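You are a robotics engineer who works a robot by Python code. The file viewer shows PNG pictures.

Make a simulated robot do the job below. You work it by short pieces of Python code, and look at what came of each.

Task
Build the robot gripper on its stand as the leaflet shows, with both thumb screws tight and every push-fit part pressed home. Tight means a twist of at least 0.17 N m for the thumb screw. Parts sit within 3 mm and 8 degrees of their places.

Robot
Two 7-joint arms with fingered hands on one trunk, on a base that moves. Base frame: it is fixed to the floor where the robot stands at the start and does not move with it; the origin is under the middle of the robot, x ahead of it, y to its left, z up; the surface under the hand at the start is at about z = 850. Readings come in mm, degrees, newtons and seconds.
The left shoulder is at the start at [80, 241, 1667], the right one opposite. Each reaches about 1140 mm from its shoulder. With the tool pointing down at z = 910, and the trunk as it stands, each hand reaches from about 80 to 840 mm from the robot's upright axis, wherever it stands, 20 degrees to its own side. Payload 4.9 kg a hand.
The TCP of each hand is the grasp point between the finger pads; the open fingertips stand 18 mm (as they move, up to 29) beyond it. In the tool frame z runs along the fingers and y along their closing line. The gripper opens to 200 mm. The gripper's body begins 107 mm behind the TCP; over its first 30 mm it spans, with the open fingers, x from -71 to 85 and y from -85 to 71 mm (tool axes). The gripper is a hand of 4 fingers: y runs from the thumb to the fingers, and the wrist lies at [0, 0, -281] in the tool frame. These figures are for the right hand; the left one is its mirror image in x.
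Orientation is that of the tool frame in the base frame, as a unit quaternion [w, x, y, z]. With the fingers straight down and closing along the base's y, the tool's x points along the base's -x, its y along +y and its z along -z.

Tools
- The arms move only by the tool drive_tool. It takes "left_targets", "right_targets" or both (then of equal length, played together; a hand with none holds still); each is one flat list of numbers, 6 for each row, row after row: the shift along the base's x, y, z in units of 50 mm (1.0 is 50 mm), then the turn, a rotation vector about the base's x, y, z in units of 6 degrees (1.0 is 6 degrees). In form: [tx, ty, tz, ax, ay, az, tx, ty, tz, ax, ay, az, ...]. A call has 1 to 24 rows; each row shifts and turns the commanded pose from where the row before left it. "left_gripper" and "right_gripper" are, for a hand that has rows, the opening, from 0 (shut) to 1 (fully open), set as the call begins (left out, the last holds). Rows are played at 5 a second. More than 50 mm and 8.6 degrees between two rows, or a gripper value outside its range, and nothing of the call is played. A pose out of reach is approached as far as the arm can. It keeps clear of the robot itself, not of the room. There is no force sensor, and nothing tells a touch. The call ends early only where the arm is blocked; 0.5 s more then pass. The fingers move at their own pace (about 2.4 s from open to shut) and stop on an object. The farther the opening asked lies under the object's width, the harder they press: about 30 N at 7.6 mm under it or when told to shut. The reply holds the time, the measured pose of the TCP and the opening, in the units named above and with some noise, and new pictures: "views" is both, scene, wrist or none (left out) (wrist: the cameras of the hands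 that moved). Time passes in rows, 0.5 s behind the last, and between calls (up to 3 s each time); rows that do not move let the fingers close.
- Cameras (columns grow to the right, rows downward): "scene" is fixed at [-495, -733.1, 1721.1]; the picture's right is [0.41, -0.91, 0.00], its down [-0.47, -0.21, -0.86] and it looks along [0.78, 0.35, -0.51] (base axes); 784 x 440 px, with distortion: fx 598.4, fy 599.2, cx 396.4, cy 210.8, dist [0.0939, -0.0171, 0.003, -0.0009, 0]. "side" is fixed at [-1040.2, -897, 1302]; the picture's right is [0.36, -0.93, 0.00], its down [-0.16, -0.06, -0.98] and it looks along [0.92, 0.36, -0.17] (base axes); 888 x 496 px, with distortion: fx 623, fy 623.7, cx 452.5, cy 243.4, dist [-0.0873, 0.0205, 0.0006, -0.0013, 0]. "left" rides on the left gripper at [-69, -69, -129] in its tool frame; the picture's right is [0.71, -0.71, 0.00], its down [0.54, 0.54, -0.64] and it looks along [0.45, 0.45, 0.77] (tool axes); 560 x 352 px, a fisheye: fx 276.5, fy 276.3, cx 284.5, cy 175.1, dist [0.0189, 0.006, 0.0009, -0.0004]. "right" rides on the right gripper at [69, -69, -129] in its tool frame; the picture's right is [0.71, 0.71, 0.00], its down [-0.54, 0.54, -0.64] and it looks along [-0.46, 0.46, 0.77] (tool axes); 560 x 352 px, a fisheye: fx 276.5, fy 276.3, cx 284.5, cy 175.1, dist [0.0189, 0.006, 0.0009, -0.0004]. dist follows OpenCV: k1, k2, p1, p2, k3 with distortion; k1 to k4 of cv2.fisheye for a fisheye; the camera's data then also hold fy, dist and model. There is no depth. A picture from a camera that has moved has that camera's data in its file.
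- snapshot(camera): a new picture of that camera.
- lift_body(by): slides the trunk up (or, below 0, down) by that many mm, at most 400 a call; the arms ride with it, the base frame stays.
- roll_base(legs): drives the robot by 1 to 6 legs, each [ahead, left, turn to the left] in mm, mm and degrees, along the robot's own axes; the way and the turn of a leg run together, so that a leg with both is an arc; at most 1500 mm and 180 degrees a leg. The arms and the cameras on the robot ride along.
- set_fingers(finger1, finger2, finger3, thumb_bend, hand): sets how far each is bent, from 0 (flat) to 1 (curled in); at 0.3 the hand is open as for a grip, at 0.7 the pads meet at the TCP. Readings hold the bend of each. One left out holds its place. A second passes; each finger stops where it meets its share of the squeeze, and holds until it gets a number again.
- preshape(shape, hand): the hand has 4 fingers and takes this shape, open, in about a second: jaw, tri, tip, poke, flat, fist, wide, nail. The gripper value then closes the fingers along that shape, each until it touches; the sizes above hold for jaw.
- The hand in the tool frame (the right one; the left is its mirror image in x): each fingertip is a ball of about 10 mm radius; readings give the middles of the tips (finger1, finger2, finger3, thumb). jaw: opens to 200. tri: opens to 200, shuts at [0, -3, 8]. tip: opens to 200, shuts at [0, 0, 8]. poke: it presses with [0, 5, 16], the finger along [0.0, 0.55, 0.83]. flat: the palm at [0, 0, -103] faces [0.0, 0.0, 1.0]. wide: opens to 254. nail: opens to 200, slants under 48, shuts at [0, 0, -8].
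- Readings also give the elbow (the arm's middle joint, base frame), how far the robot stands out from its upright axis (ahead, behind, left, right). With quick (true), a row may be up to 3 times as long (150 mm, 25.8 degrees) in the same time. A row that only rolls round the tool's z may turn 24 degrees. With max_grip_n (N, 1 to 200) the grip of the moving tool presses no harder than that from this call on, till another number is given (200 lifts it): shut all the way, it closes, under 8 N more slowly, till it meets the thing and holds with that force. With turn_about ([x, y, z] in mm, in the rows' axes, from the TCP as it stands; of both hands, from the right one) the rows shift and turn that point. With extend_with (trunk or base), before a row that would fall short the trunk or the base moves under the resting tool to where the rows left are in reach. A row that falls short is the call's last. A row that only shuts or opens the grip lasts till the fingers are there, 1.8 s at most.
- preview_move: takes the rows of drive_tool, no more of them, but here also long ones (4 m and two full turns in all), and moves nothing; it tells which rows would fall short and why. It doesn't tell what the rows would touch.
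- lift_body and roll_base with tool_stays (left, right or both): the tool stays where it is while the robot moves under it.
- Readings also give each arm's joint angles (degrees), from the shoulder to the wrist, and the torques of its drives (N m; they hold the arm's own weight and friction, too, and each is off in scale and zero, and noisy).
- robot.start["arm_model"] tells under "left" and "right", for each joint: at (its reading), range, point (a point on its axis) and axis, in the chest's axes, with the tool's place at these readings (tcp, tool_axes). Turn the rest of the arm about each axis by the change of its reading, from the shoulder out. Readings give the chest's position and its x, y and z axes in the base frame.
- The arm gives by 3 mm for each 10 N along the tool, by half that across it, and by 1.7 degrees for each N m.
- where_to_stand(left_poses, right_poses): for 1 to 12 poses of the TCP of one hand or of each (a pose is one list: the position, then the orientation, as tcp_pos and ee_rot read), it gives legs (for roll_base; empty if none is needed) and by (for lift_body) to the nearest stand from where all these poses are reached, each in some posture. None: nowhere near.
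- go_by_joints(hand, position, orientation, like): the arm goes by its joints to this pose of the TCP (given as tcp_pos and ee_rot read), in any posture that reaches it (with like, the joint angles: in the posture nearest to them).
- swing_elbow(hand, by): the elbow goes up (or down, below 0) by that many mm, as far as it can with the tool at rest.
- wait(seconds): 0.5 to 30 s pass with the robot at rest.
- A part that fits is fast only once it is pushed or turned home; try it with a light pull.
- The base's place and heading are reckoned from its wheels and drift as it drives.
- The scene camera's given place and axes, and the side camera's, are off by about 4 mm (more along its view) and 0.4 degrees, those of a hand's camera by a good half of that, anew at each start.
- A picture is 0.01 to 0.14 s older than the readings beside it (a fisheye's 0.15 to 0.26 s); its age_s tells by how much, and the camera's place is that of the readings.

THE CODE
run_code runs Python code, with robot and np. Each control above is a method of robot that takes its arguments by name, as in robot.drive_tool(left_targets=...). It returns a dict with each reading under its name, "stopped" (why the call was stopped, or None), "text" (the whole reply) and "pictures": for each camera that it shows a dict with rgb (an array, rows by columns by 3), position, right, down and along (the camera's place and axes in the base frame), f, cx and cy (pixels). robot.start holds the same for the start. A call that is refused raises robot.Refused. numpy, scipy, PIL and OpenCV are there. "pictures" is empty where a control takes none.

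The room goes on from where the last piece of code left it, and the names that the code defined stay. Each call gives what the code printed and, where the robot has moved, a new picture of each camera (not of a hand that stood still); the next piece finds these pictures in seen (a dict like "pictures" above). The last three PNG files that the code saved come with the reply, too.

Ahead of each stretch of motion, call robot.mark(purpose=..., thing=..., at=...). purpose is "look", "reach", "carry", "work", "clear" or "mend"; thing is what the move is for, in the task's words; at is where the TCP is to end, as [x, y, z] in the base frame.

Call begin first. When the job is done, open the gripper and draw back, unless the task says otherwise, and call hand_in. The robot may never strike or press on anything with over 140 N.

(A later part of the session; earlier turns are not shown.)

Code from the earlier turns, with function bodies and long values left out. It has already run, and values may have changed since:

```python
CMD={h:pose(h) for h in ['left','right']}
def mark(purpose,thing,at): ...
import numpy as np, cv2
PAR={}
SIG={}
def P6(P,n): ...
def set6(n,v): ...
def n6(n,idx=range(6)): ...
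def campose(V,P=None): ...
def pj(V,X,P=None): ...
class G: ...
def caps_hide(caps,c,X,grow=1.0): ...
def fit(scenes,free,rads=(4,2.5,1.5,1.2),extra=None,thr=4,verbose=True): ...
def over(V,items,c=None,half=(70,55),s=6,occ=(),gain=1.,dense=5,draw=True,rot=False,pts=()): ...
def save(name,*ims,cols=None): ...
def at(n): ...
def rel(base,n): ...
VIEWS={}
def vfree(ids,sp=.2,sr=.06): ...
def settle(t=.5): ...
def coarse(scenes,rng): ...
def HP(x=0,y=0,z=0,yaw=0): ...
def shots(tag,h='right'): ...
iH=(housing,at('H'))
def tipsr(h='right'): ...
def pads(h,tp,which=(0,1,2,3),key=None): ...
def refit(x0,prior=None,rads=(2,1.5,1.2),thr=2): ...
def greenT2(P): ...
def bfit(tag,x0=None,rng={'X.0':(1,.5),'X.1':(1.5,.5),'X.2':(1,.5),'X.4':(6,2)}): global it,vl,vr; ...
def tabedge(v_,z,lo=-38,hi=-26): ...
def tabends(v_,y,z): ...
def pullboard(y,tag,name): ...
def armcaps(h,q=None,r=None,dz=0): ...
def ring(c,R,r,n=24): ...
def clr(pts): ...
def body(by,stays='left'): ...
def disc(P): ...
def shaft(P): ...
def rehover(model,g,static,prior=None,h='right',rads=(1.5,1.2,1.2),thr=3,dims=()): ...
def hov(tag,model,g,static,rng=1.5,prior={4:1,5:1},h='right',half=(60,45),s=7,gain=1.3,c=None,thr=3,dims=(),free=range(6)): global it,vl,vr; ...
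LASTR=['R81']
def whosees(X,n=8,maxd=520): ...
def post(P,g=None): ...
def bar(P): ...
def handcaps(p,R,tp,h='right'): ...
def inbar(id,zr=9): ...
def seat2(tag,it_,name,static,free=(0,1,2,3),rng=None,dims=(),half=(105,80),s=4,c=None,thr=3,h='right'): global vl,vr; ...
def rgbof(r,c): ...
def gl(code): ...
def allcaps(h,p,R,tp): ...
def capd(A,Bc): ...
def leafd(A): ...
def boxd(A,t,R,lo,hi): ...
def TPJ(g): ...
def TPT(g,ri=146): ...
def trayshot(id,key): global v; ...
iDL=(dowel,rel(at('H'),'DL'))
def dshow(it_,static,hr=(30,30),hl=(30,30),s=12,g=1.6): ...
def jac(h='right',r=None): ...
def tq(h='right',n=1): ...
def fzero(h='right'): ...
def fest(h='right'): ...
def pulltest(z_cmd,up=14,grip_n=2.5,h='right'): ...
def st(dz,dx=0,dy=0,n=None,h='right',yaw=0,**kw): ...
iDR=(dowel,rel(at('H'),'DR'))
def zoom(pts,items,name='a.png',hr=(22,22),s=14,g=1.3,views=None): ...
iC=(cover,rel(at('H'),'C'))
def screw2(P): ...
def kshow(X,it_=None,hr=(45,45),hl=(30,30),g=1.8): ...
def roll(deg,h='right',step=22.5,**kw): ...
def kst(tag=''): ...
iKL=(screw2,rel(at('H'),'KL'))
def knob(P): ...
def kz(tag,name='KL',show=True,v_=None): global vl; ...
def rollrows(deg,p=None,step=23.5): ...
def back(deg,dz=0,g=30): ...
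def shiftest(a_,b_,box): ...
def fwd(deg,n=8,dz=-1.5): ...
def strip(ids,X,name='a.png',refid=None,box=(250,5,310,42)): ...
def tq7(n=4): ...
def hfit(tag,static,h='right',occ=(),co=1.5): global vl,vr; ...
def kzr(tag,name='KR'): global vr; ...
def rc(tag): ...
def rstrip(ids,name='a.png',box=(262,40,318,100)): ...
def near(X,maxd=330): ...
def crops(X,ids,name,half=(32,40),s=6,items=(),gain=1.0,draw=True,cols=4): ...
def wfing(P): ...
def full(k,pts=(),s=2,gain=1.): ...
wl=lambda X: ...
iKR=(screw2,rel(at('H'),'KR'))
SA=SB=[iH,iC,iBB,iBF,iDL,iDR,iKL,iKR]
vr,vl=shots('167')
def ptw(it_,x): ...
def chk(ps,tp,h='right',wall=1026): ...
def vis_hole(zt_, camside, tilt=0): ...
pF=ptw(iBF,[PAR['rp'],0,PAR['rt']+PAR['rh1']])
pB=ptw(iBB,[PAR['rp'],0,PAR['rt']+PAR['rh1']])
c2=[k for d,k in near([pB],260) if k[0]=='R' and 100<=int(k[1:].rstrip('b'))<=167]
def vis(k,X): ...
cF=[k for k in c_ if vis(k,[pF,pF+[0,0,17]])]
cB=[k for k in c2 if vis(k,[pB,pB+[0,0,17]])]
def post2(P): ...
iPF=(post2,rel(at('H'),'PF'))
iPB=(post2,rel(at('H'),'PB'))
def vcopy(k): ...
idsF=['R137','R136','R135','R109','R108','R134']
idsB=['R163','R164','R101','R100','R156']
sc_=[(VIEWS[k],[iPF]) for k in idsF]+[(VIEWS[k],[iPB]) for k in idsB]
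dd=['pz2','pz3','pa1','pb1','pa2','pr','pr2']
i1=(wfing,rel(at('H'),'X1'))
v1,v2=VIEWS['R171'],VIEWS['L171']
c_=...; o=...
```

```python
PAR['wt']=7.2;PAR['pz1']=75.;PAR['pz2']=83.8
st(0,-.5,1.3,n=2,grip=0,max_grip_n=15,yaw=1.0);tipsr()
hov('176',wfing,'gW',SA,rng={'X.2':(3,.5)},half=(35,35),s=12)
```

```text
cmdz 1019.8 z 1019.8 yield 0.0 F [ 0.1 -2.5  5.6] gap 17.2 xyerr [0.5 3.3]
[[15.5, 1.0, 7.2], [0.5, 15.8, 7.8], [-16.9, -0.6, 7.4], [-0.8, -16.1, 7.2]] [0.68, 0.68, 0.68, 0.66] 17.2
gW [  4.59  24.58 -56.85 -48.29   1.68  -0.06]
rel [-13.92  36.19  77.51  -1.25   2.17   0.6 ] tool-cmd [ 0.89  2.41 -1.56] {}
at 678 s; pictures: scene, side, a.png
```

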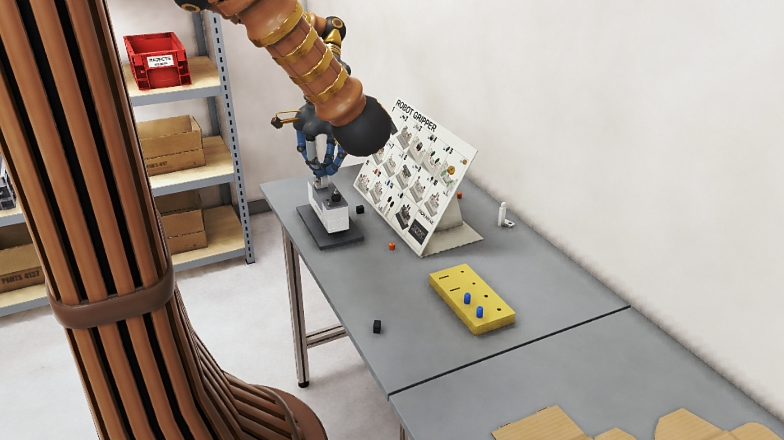

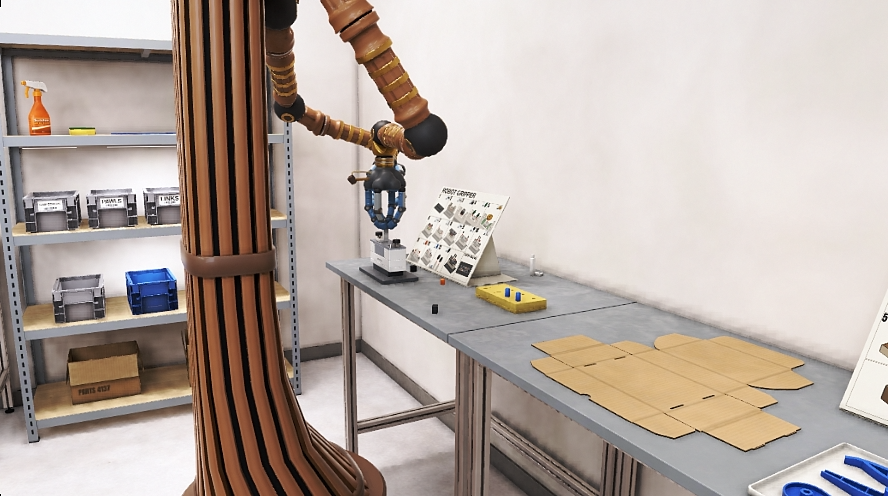

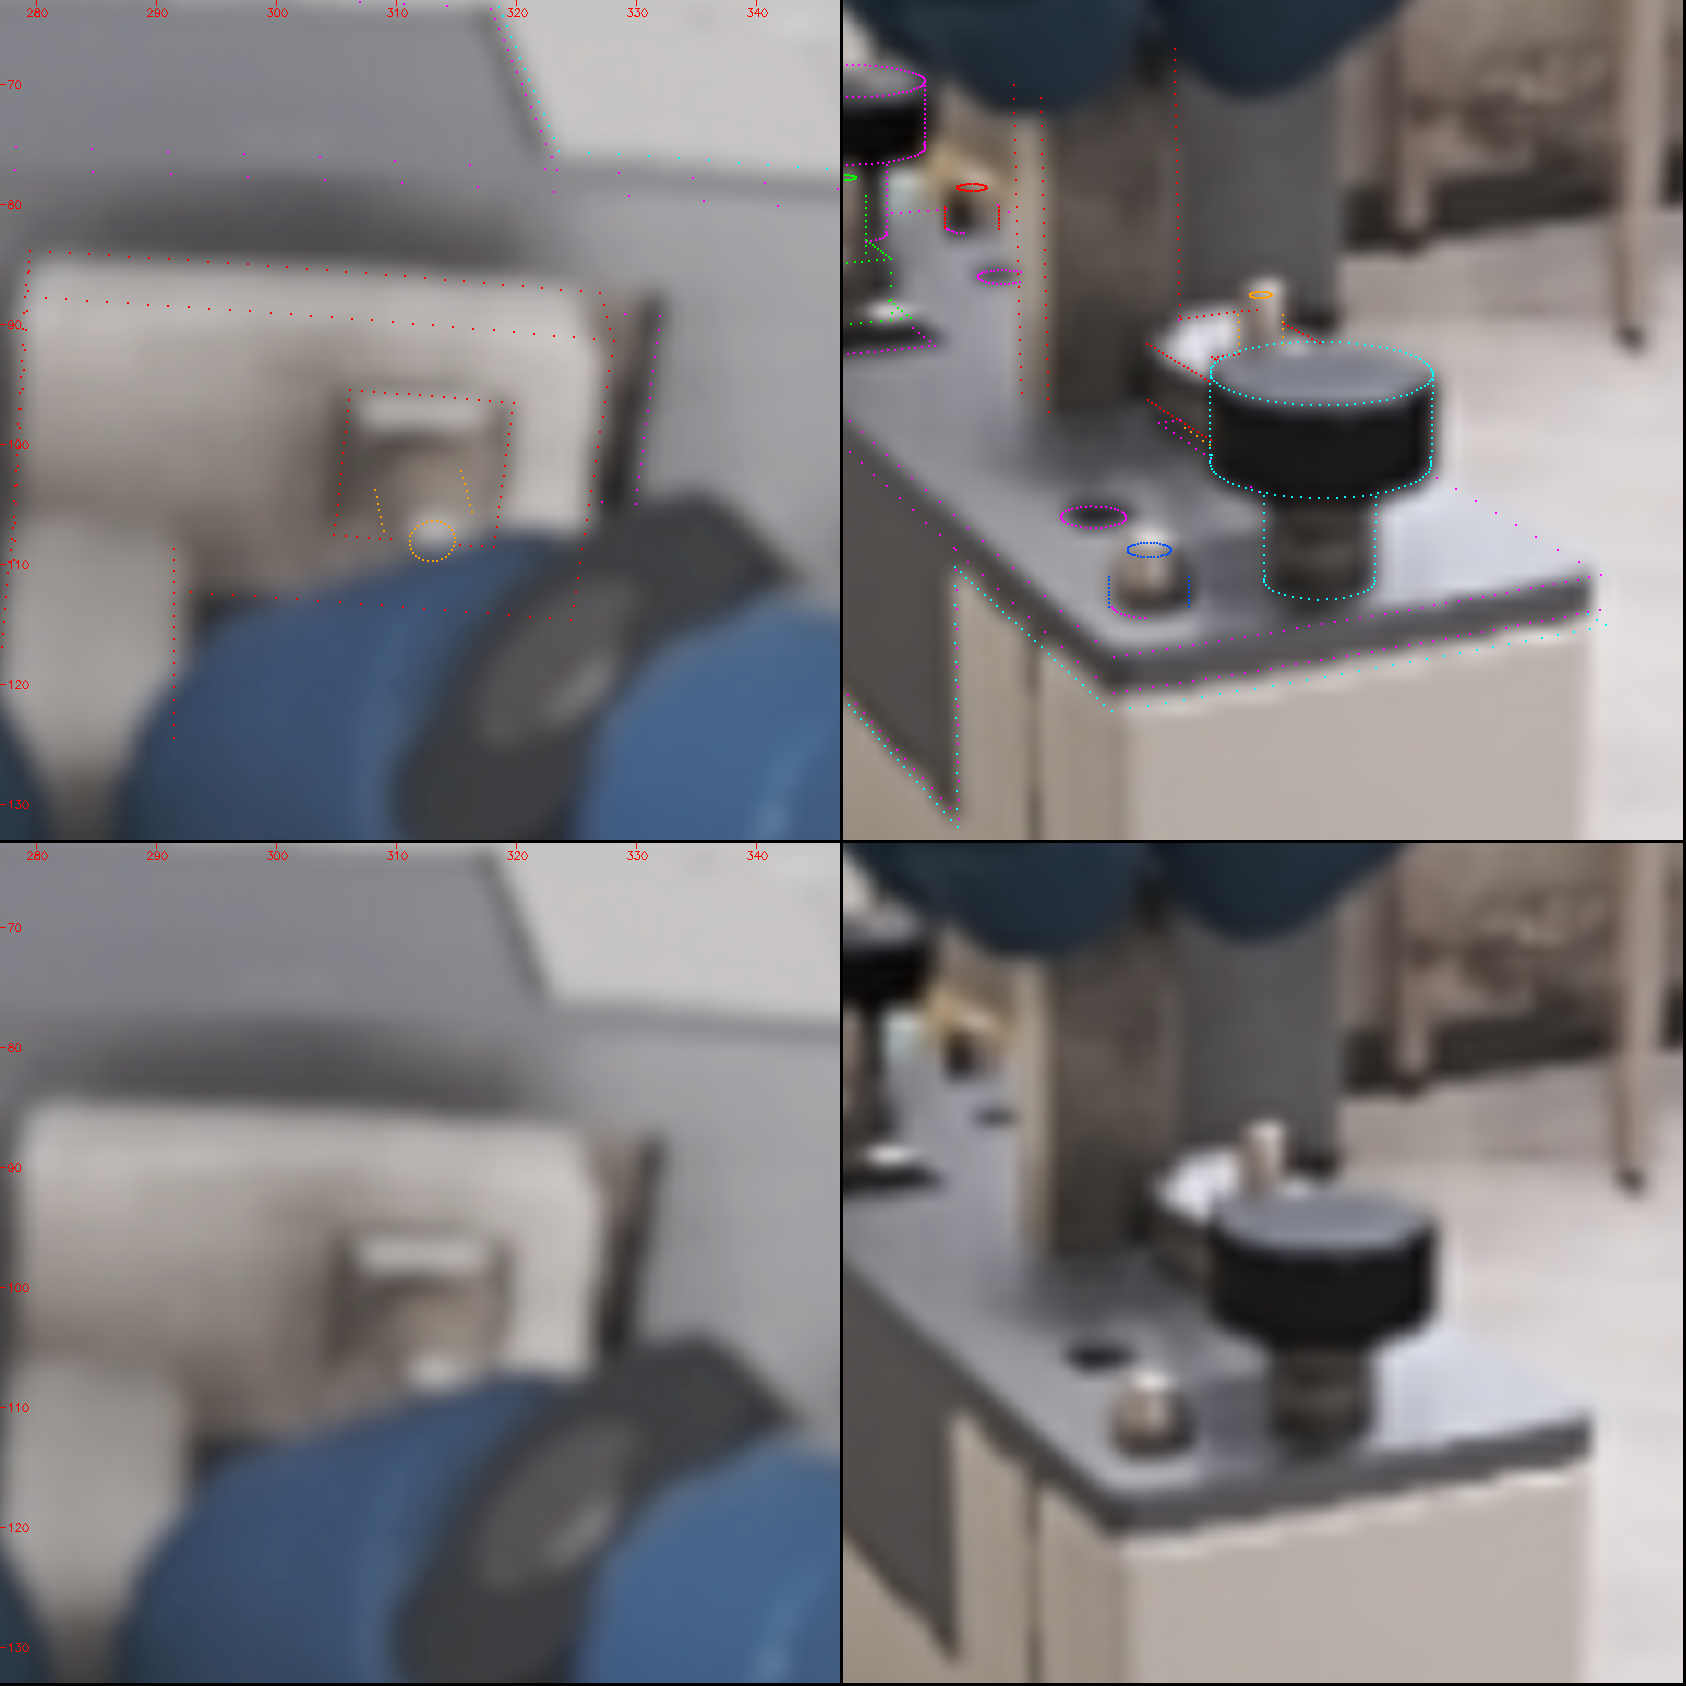

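```python
for i in range(2):
    F=st(-3,-1.0,1.5);tipsr()
hov('177',wfing,'gW',SA,rng={'X.2':(3,.5)},half=(35,35),s=12)
o=[]
for k in ['L174','L176','L177']:
    v_=VIEWS[k];c_=pj(VIEWS['L174'],(pF+[4,-8,12])[None])[0];o.append(over(v_,[],c=c_,half=(20,22),s=15,rot=True,draw=False,gain=1.5))
save('b.png',*o,cols=3)
```

```text
cmdz 1016.8 z 1020.2 yield 3.4 F [ 1.4 -4.3  8.6] gap 16.9 xyerr [1.9 2.4]
[[15.5, 1.0, 7.2], [0.5, 15.8, 7.8], [-16.9, -0.6, 7.4], [0.2, -14.7, 7.1]] [0.68, 0.68, 0.68, 0.66] 16.9
cmdz 1013.8 z 1020.1 yield 6.3 F [ 2.  -6.5 14. ] gap 17.4 xyerr [1.8 1.7]
[[16.1, 1.2, 5.8], [0.5, 15.8, 7.8], [-16.9, -0.6, 7.4], [0.2, -14.7, 7.1]] [0.68, 0.68, 0.68, 0.66] 17.4
gW [  3.92  23.25 -57.35 -48.66   0.81   1.11]
rel [-13.65  36.58  76.59  -1.39   0.57   0.57] tool-cmd [2.59 1.4  4.15] {}
at 679 s; pictures: scene, side, a.png, b.png
```

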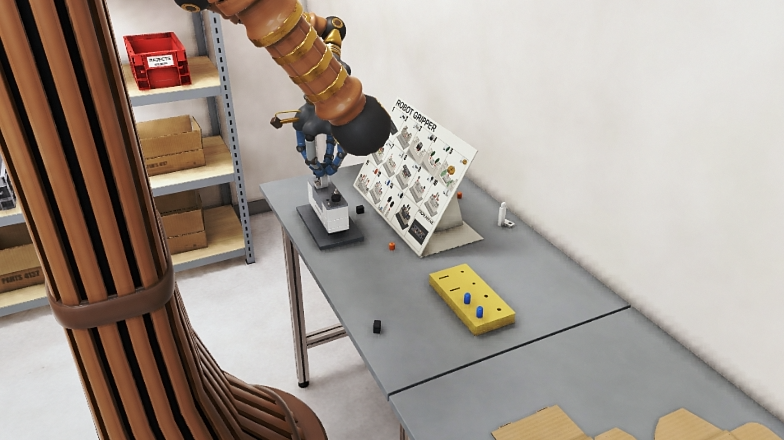

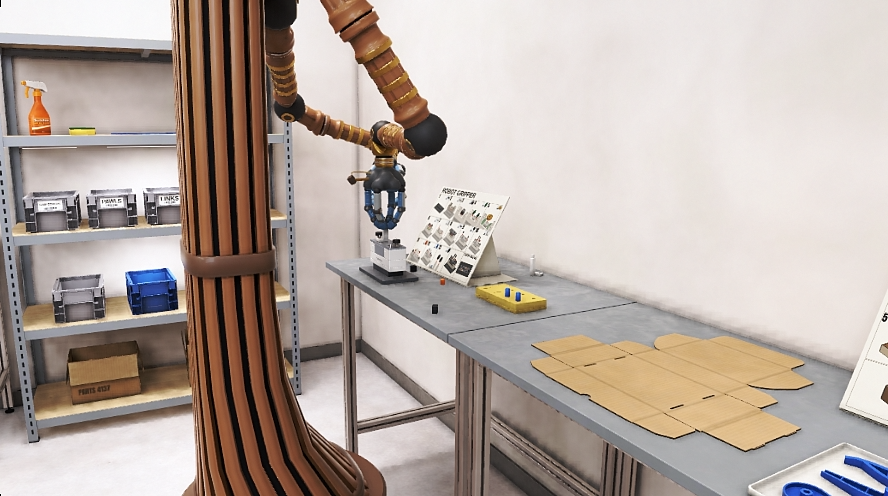

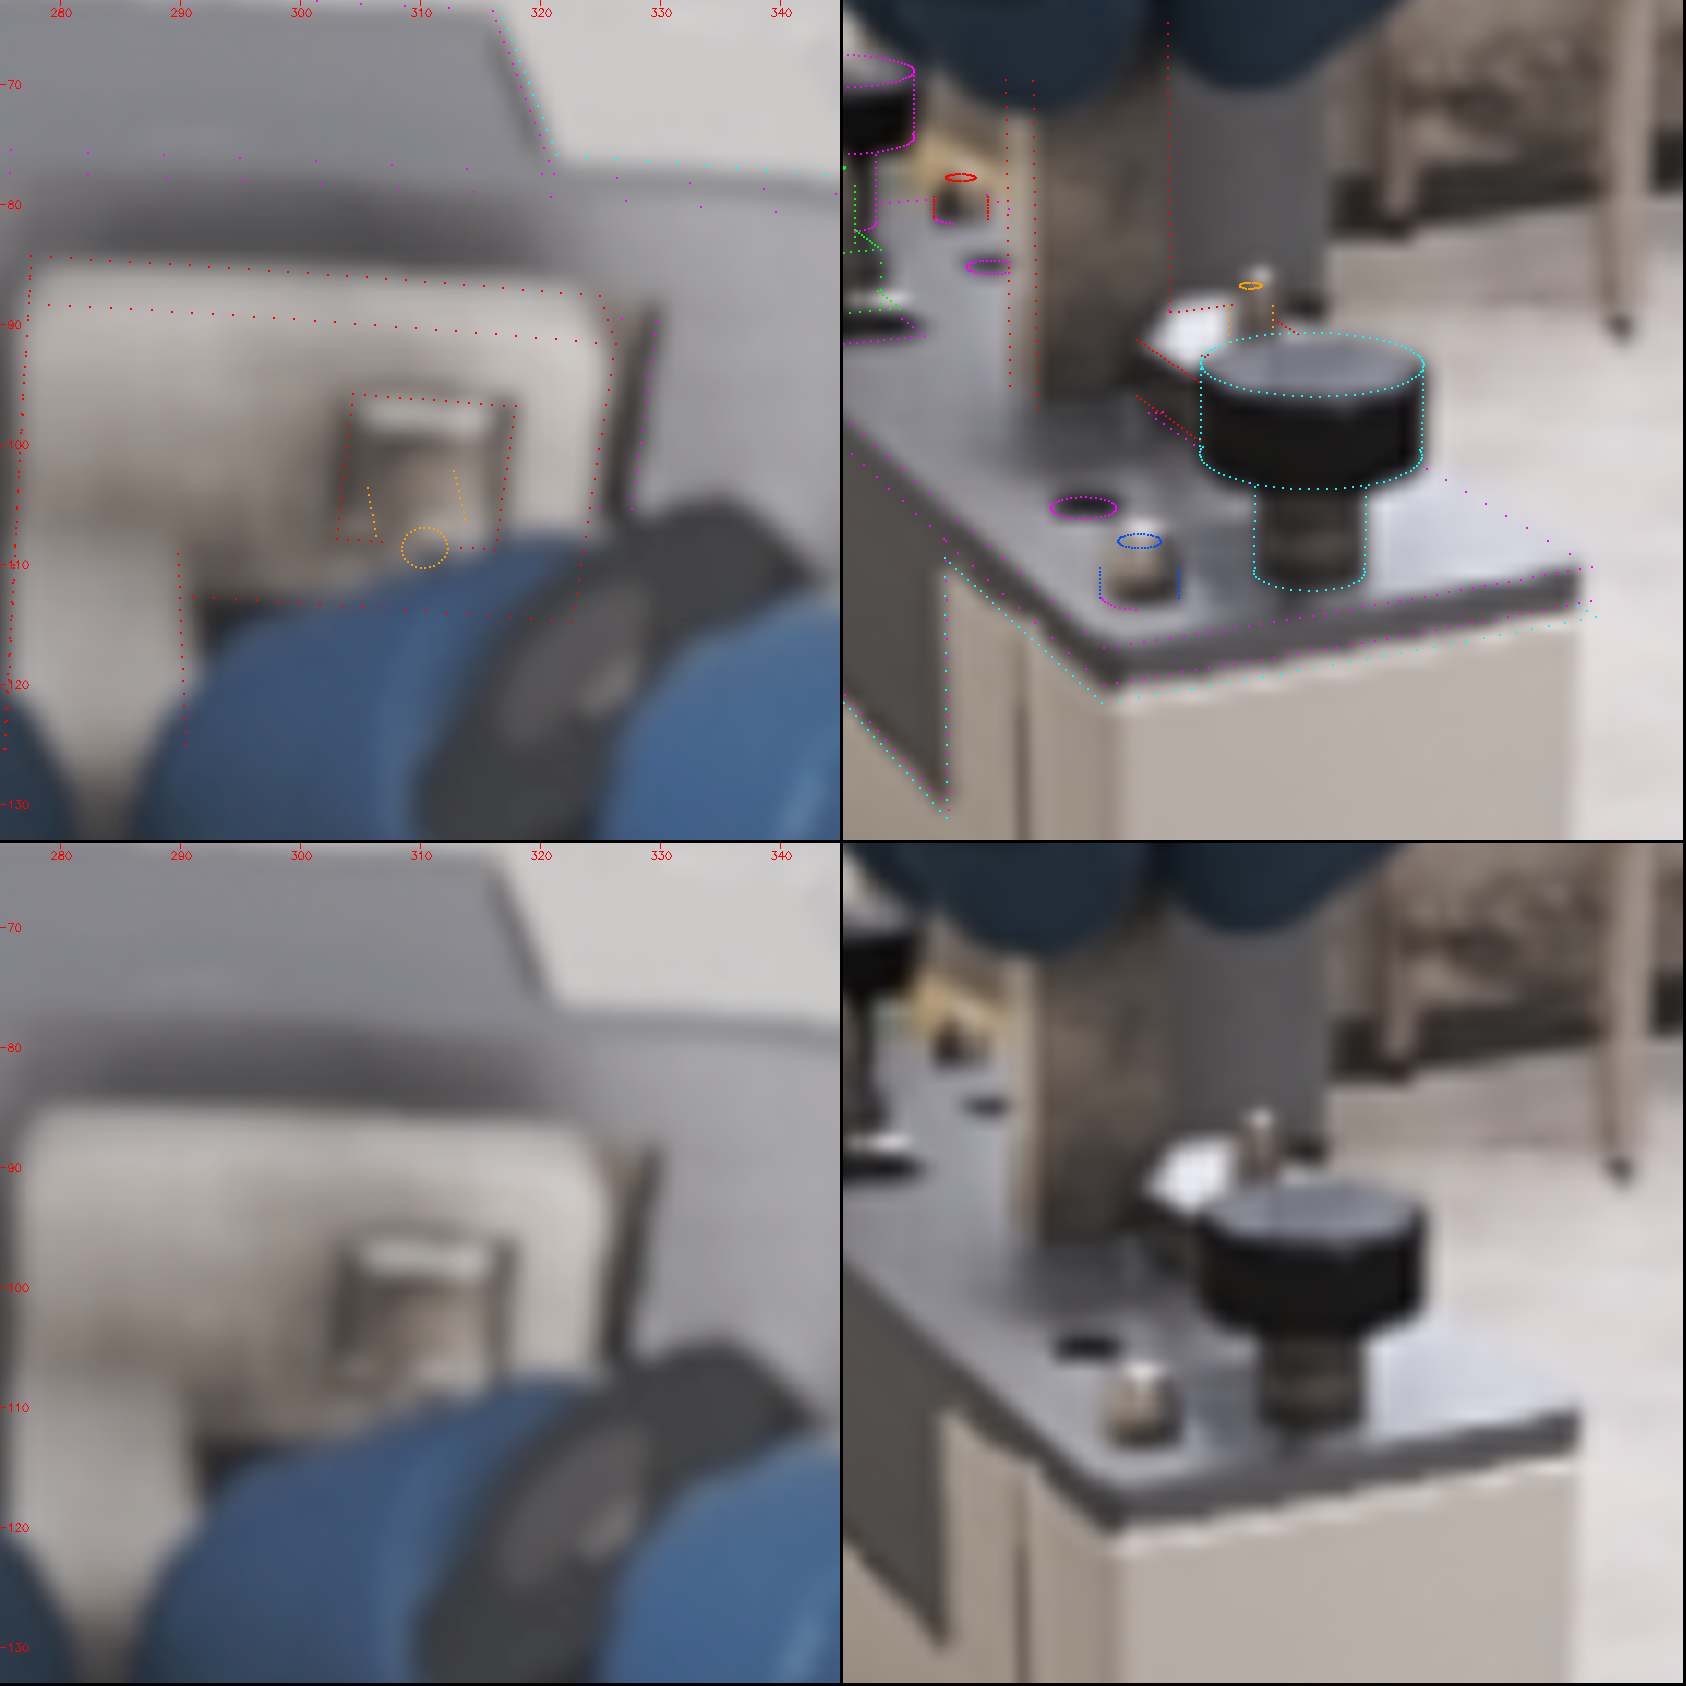

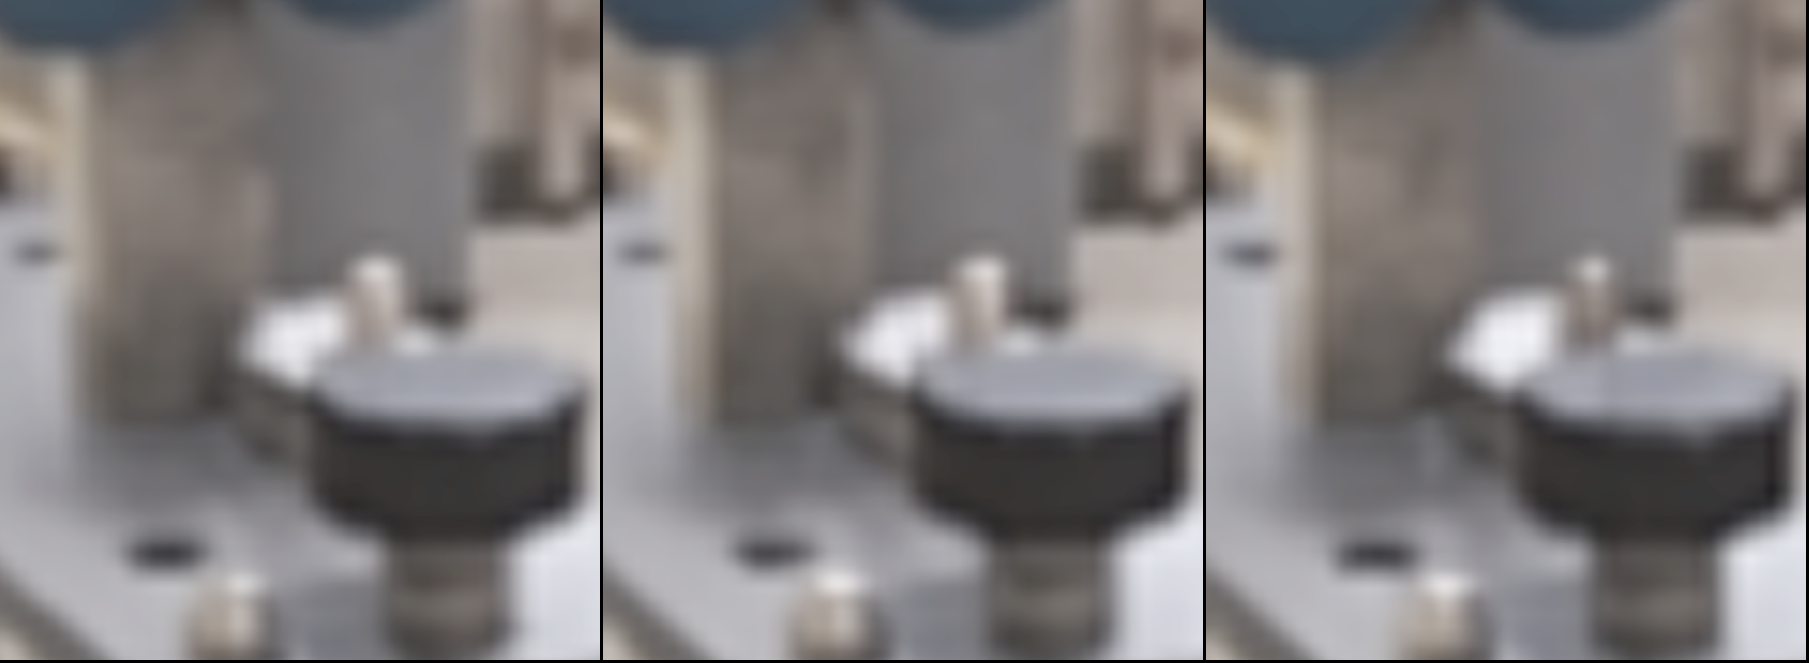

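```python
for i in range(2):
    F=st(-3,-.9,1.0,grip=0,max_grip_n=20) if i==0 else st(-3,-.9,1.0);tipsr()
hov('178',wfing,'gW',SA,rng={'X.2':(3,.5)},half=(35,35),s=12)
o=[]
for k in ['L174','L177','L178']:
    v_=VIEWS[k];c_=pj(VIEWS['L174'],(pF+[4,-8,12])[None])[0];o.append(over(v_,[],c=c_,half=(20,22),s=15,rot=True,draw=False,gain=1.5))
save('b.png',*o,cols=3)
```

```text
cmdz 1010.8 z 1018.4 yield 7.6 F [ 2.5 -9.6 19.6] gap 17.6 xyerr [3.6 1.2]
[[16.1, 1.2, 5.8], [0.5, 15.8, 7.8], [-15.7, -1.5, 6.9], [0.2, -14.8, 6.7]] [0.69, 0.68, 0.69, 0.66] 17.6
cmdz 1007.8 z 1017.0 yield 9.2 F [ 0.6 -8.5 21.7] gap 17.4 xyerr [1.5 1.6]
[[13.7, 2.6, 4.4], [2.7, 14.5, 6.3], [-11.3, -3.3, 5.7], [0.3, -13.5, 6.5]] [0.7, 0.7, 0.7, 0.67] 17.4
gW [  3.86  24.16 -55.71 -48.18   1.58   1.5 ]
rel [-17.07  39.32  75.82  -0.69   0.65   1.4 ] tool-cmd [1.86 1.87 7.8 ] {}
at 680 s; pictures: scene, right, side, a.png, b.png
```

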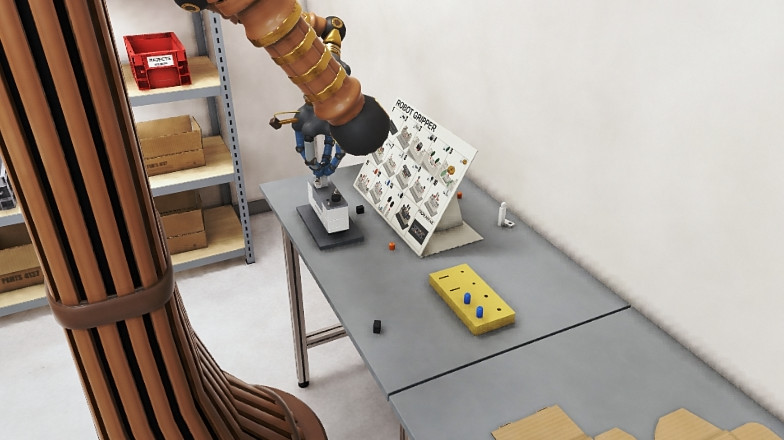

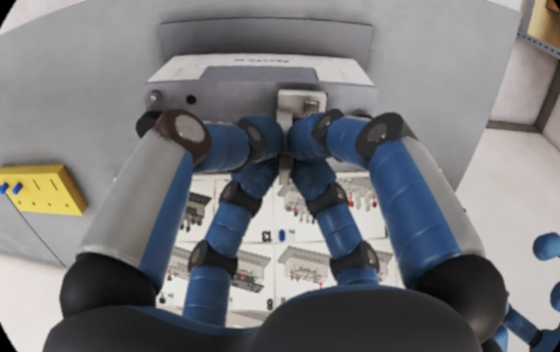

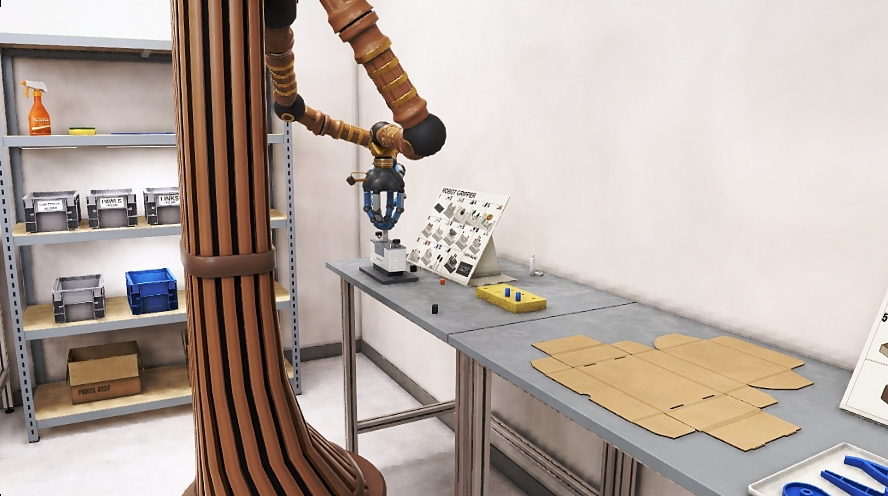

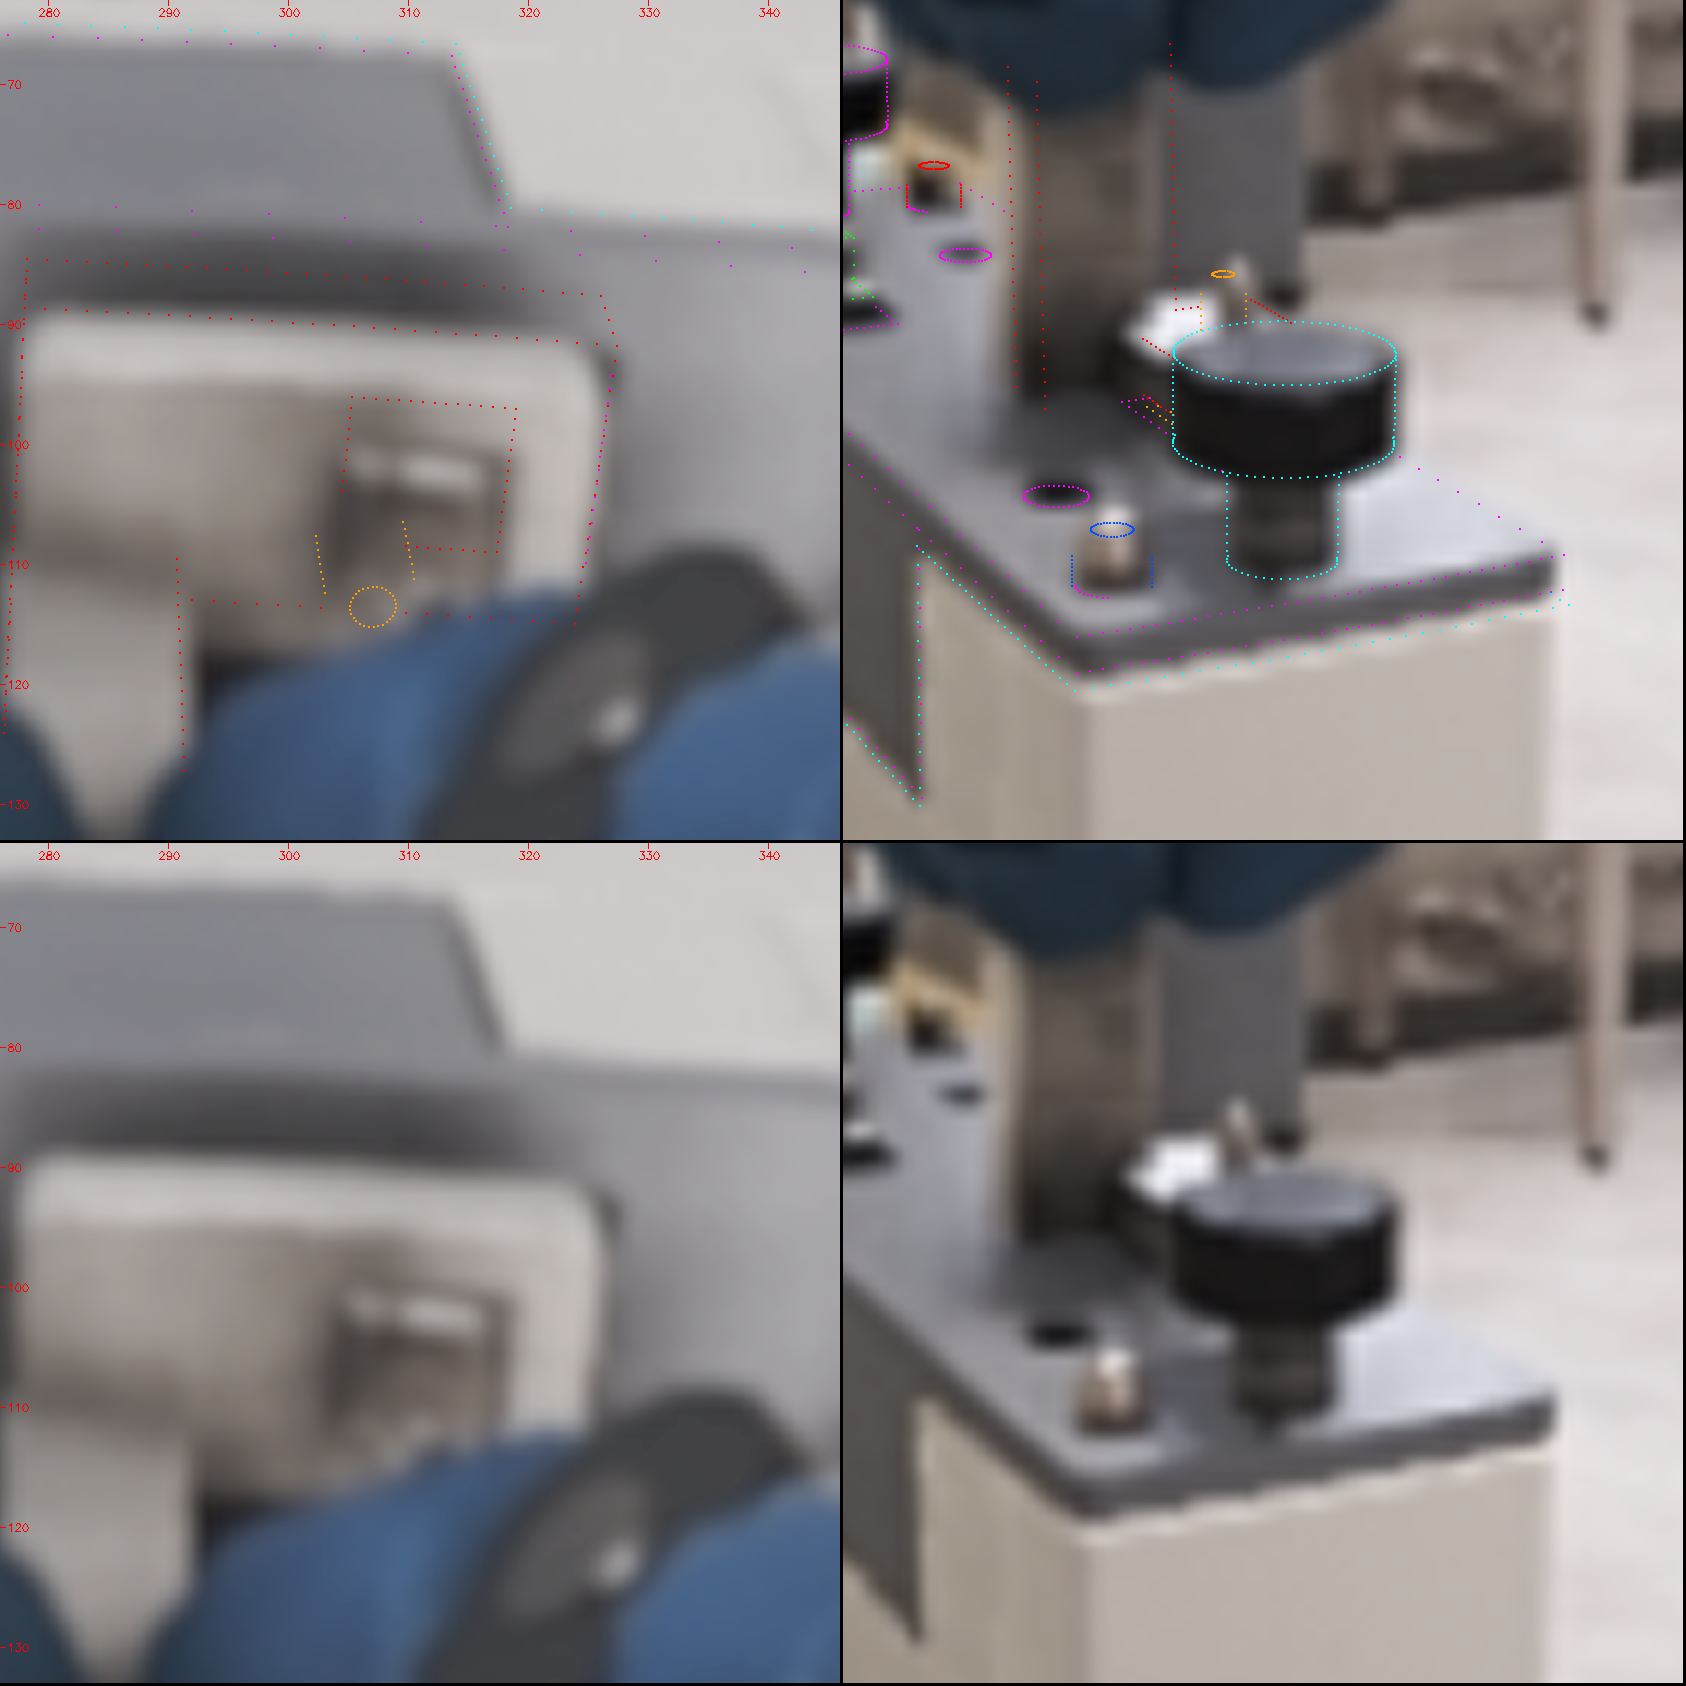

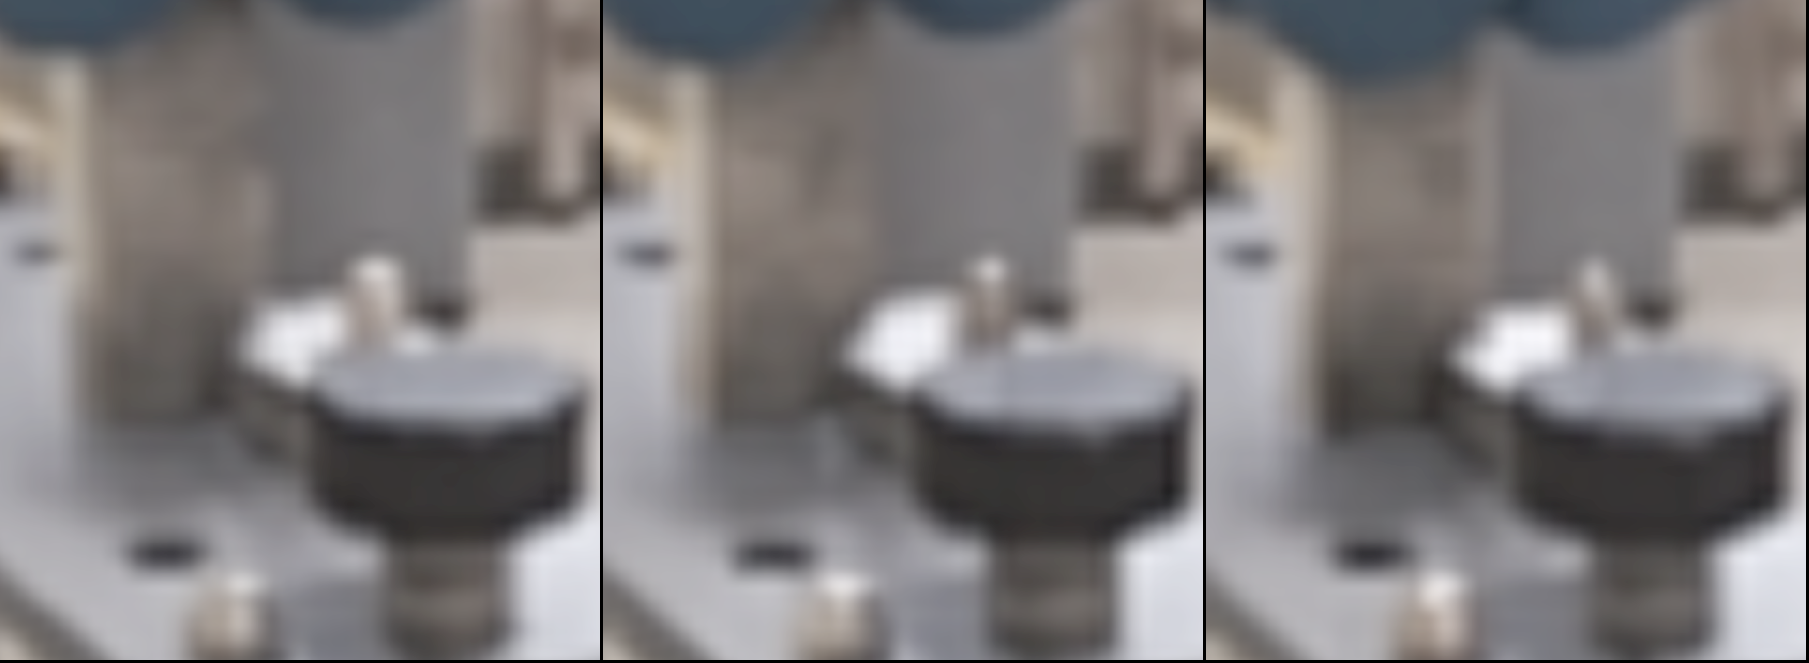

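```python
print({k:round(v,2) for k,v in PAR.items() if k[0] in 'dD' or k.startswith('M.')})
mark('mend','white finger and its slider',CMD['right'][0]+[3.5,-4.5,9])
st(9.0,3.5,-4.3,n=3,grip=0,max_grip_n=12);settle();tipsr();print(fest())
def posts(tag,static,its,show=True):
    global vr,vl
    vr,vl=shots(tag);set6('v_'+vr['id'],P6(PAR,'v_'+LASTR[0])*[0,0,0,0,0,1]);LASTR[0]=vr['id']
    fit([(vr,static,its),(vl,static,its)],vfree([vr['id'],vl['id']],1.5,.3),rads=(3.5,2,1.3),verbose=False)
S0=[iH,iC,iDL,iDR,iKL,iKR]
set6('FL_',[-13.6,37,76.3,-.5,0,0]);iFL=(wfing,rel(at('H'),'FL_'))
posts('179',S0,[iFL,iPF,iPB])
coarse([(vr,[iFL],S0),(vl,[iFL],S0)],{'FL_.0':(1.5,.5),'FL_.1':(3,.5)})
for i in(4,5): SIG['FL_.%d'%i]=(0,1.5)
fit([(vr,[iFL],S0),(vl,[iFL],S0)],n6('FL_'),rads=(1.5,1.2),thr=3,verbose=False);print(P6(PAR,'FL_'))
save('a.png',over(vr,[iFL,iPB]+S0,c=(270,100),half=(80,45),s=10,gain=1.3),over(vl,[iFL,iPB]+S0,c=pj(vl,HP(0,0,85)[0][None])[0],half=(45,25),s=18,rot=True),cols=1)
```

```text
{'M.0': 0.45, 'M.1': 0.15, 'M.2': 12.99, 'M.3': -0.02, 'M.4': 0.0, 'M.5': 0.0, 'dvis': 11, 'dr': 4.06, 'dr2': 2.2, 'D1.0': 25.03, 'D1.1': -25.05, 'D1.2': 36.76, 'D1.3': 0.0, 'D1.4': 0.0, 'D1.5': 0.0, 'D2.0': 24.93, 'D2.1': -74.98, 'D2.2': 36.87, 'D2.3': 0.0, 'D2.4': 0.0, 'D2.5': 0.0, 'DL.0': 19.0, 'DL.1': 77.9, 'DL.2': 79.6, 'DL.3': 0.0, 'DL.4': 0.0, 'DL.5': 0.0, 'DR.0': -19.0, 'DR.1': -77.9, 'DR.2': 79.6, 'DR.3': 0.0, 'DR.4': 0.0, 'DR.5': 0.0}
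cmdz 1016.8 z 1018.6 yield 1.8 F [-0.9  0.4  2. ] gap 16.7 xyerr [-0.4  4.2]
[[13.9, 2.2, 4.7], [2.7, 14.5, 6.3], [-12.9, -3.4, 7.3], [-0.2, -14.1, 6.5]] [0.7, 0.69, 0.7, 0.67] 16.8
[-0.87  0.09  2.04]
[-13.    38.45  76.54  -1.97  -0.64   1.08]
at 682 s; pictures: scene, side, a.png
```

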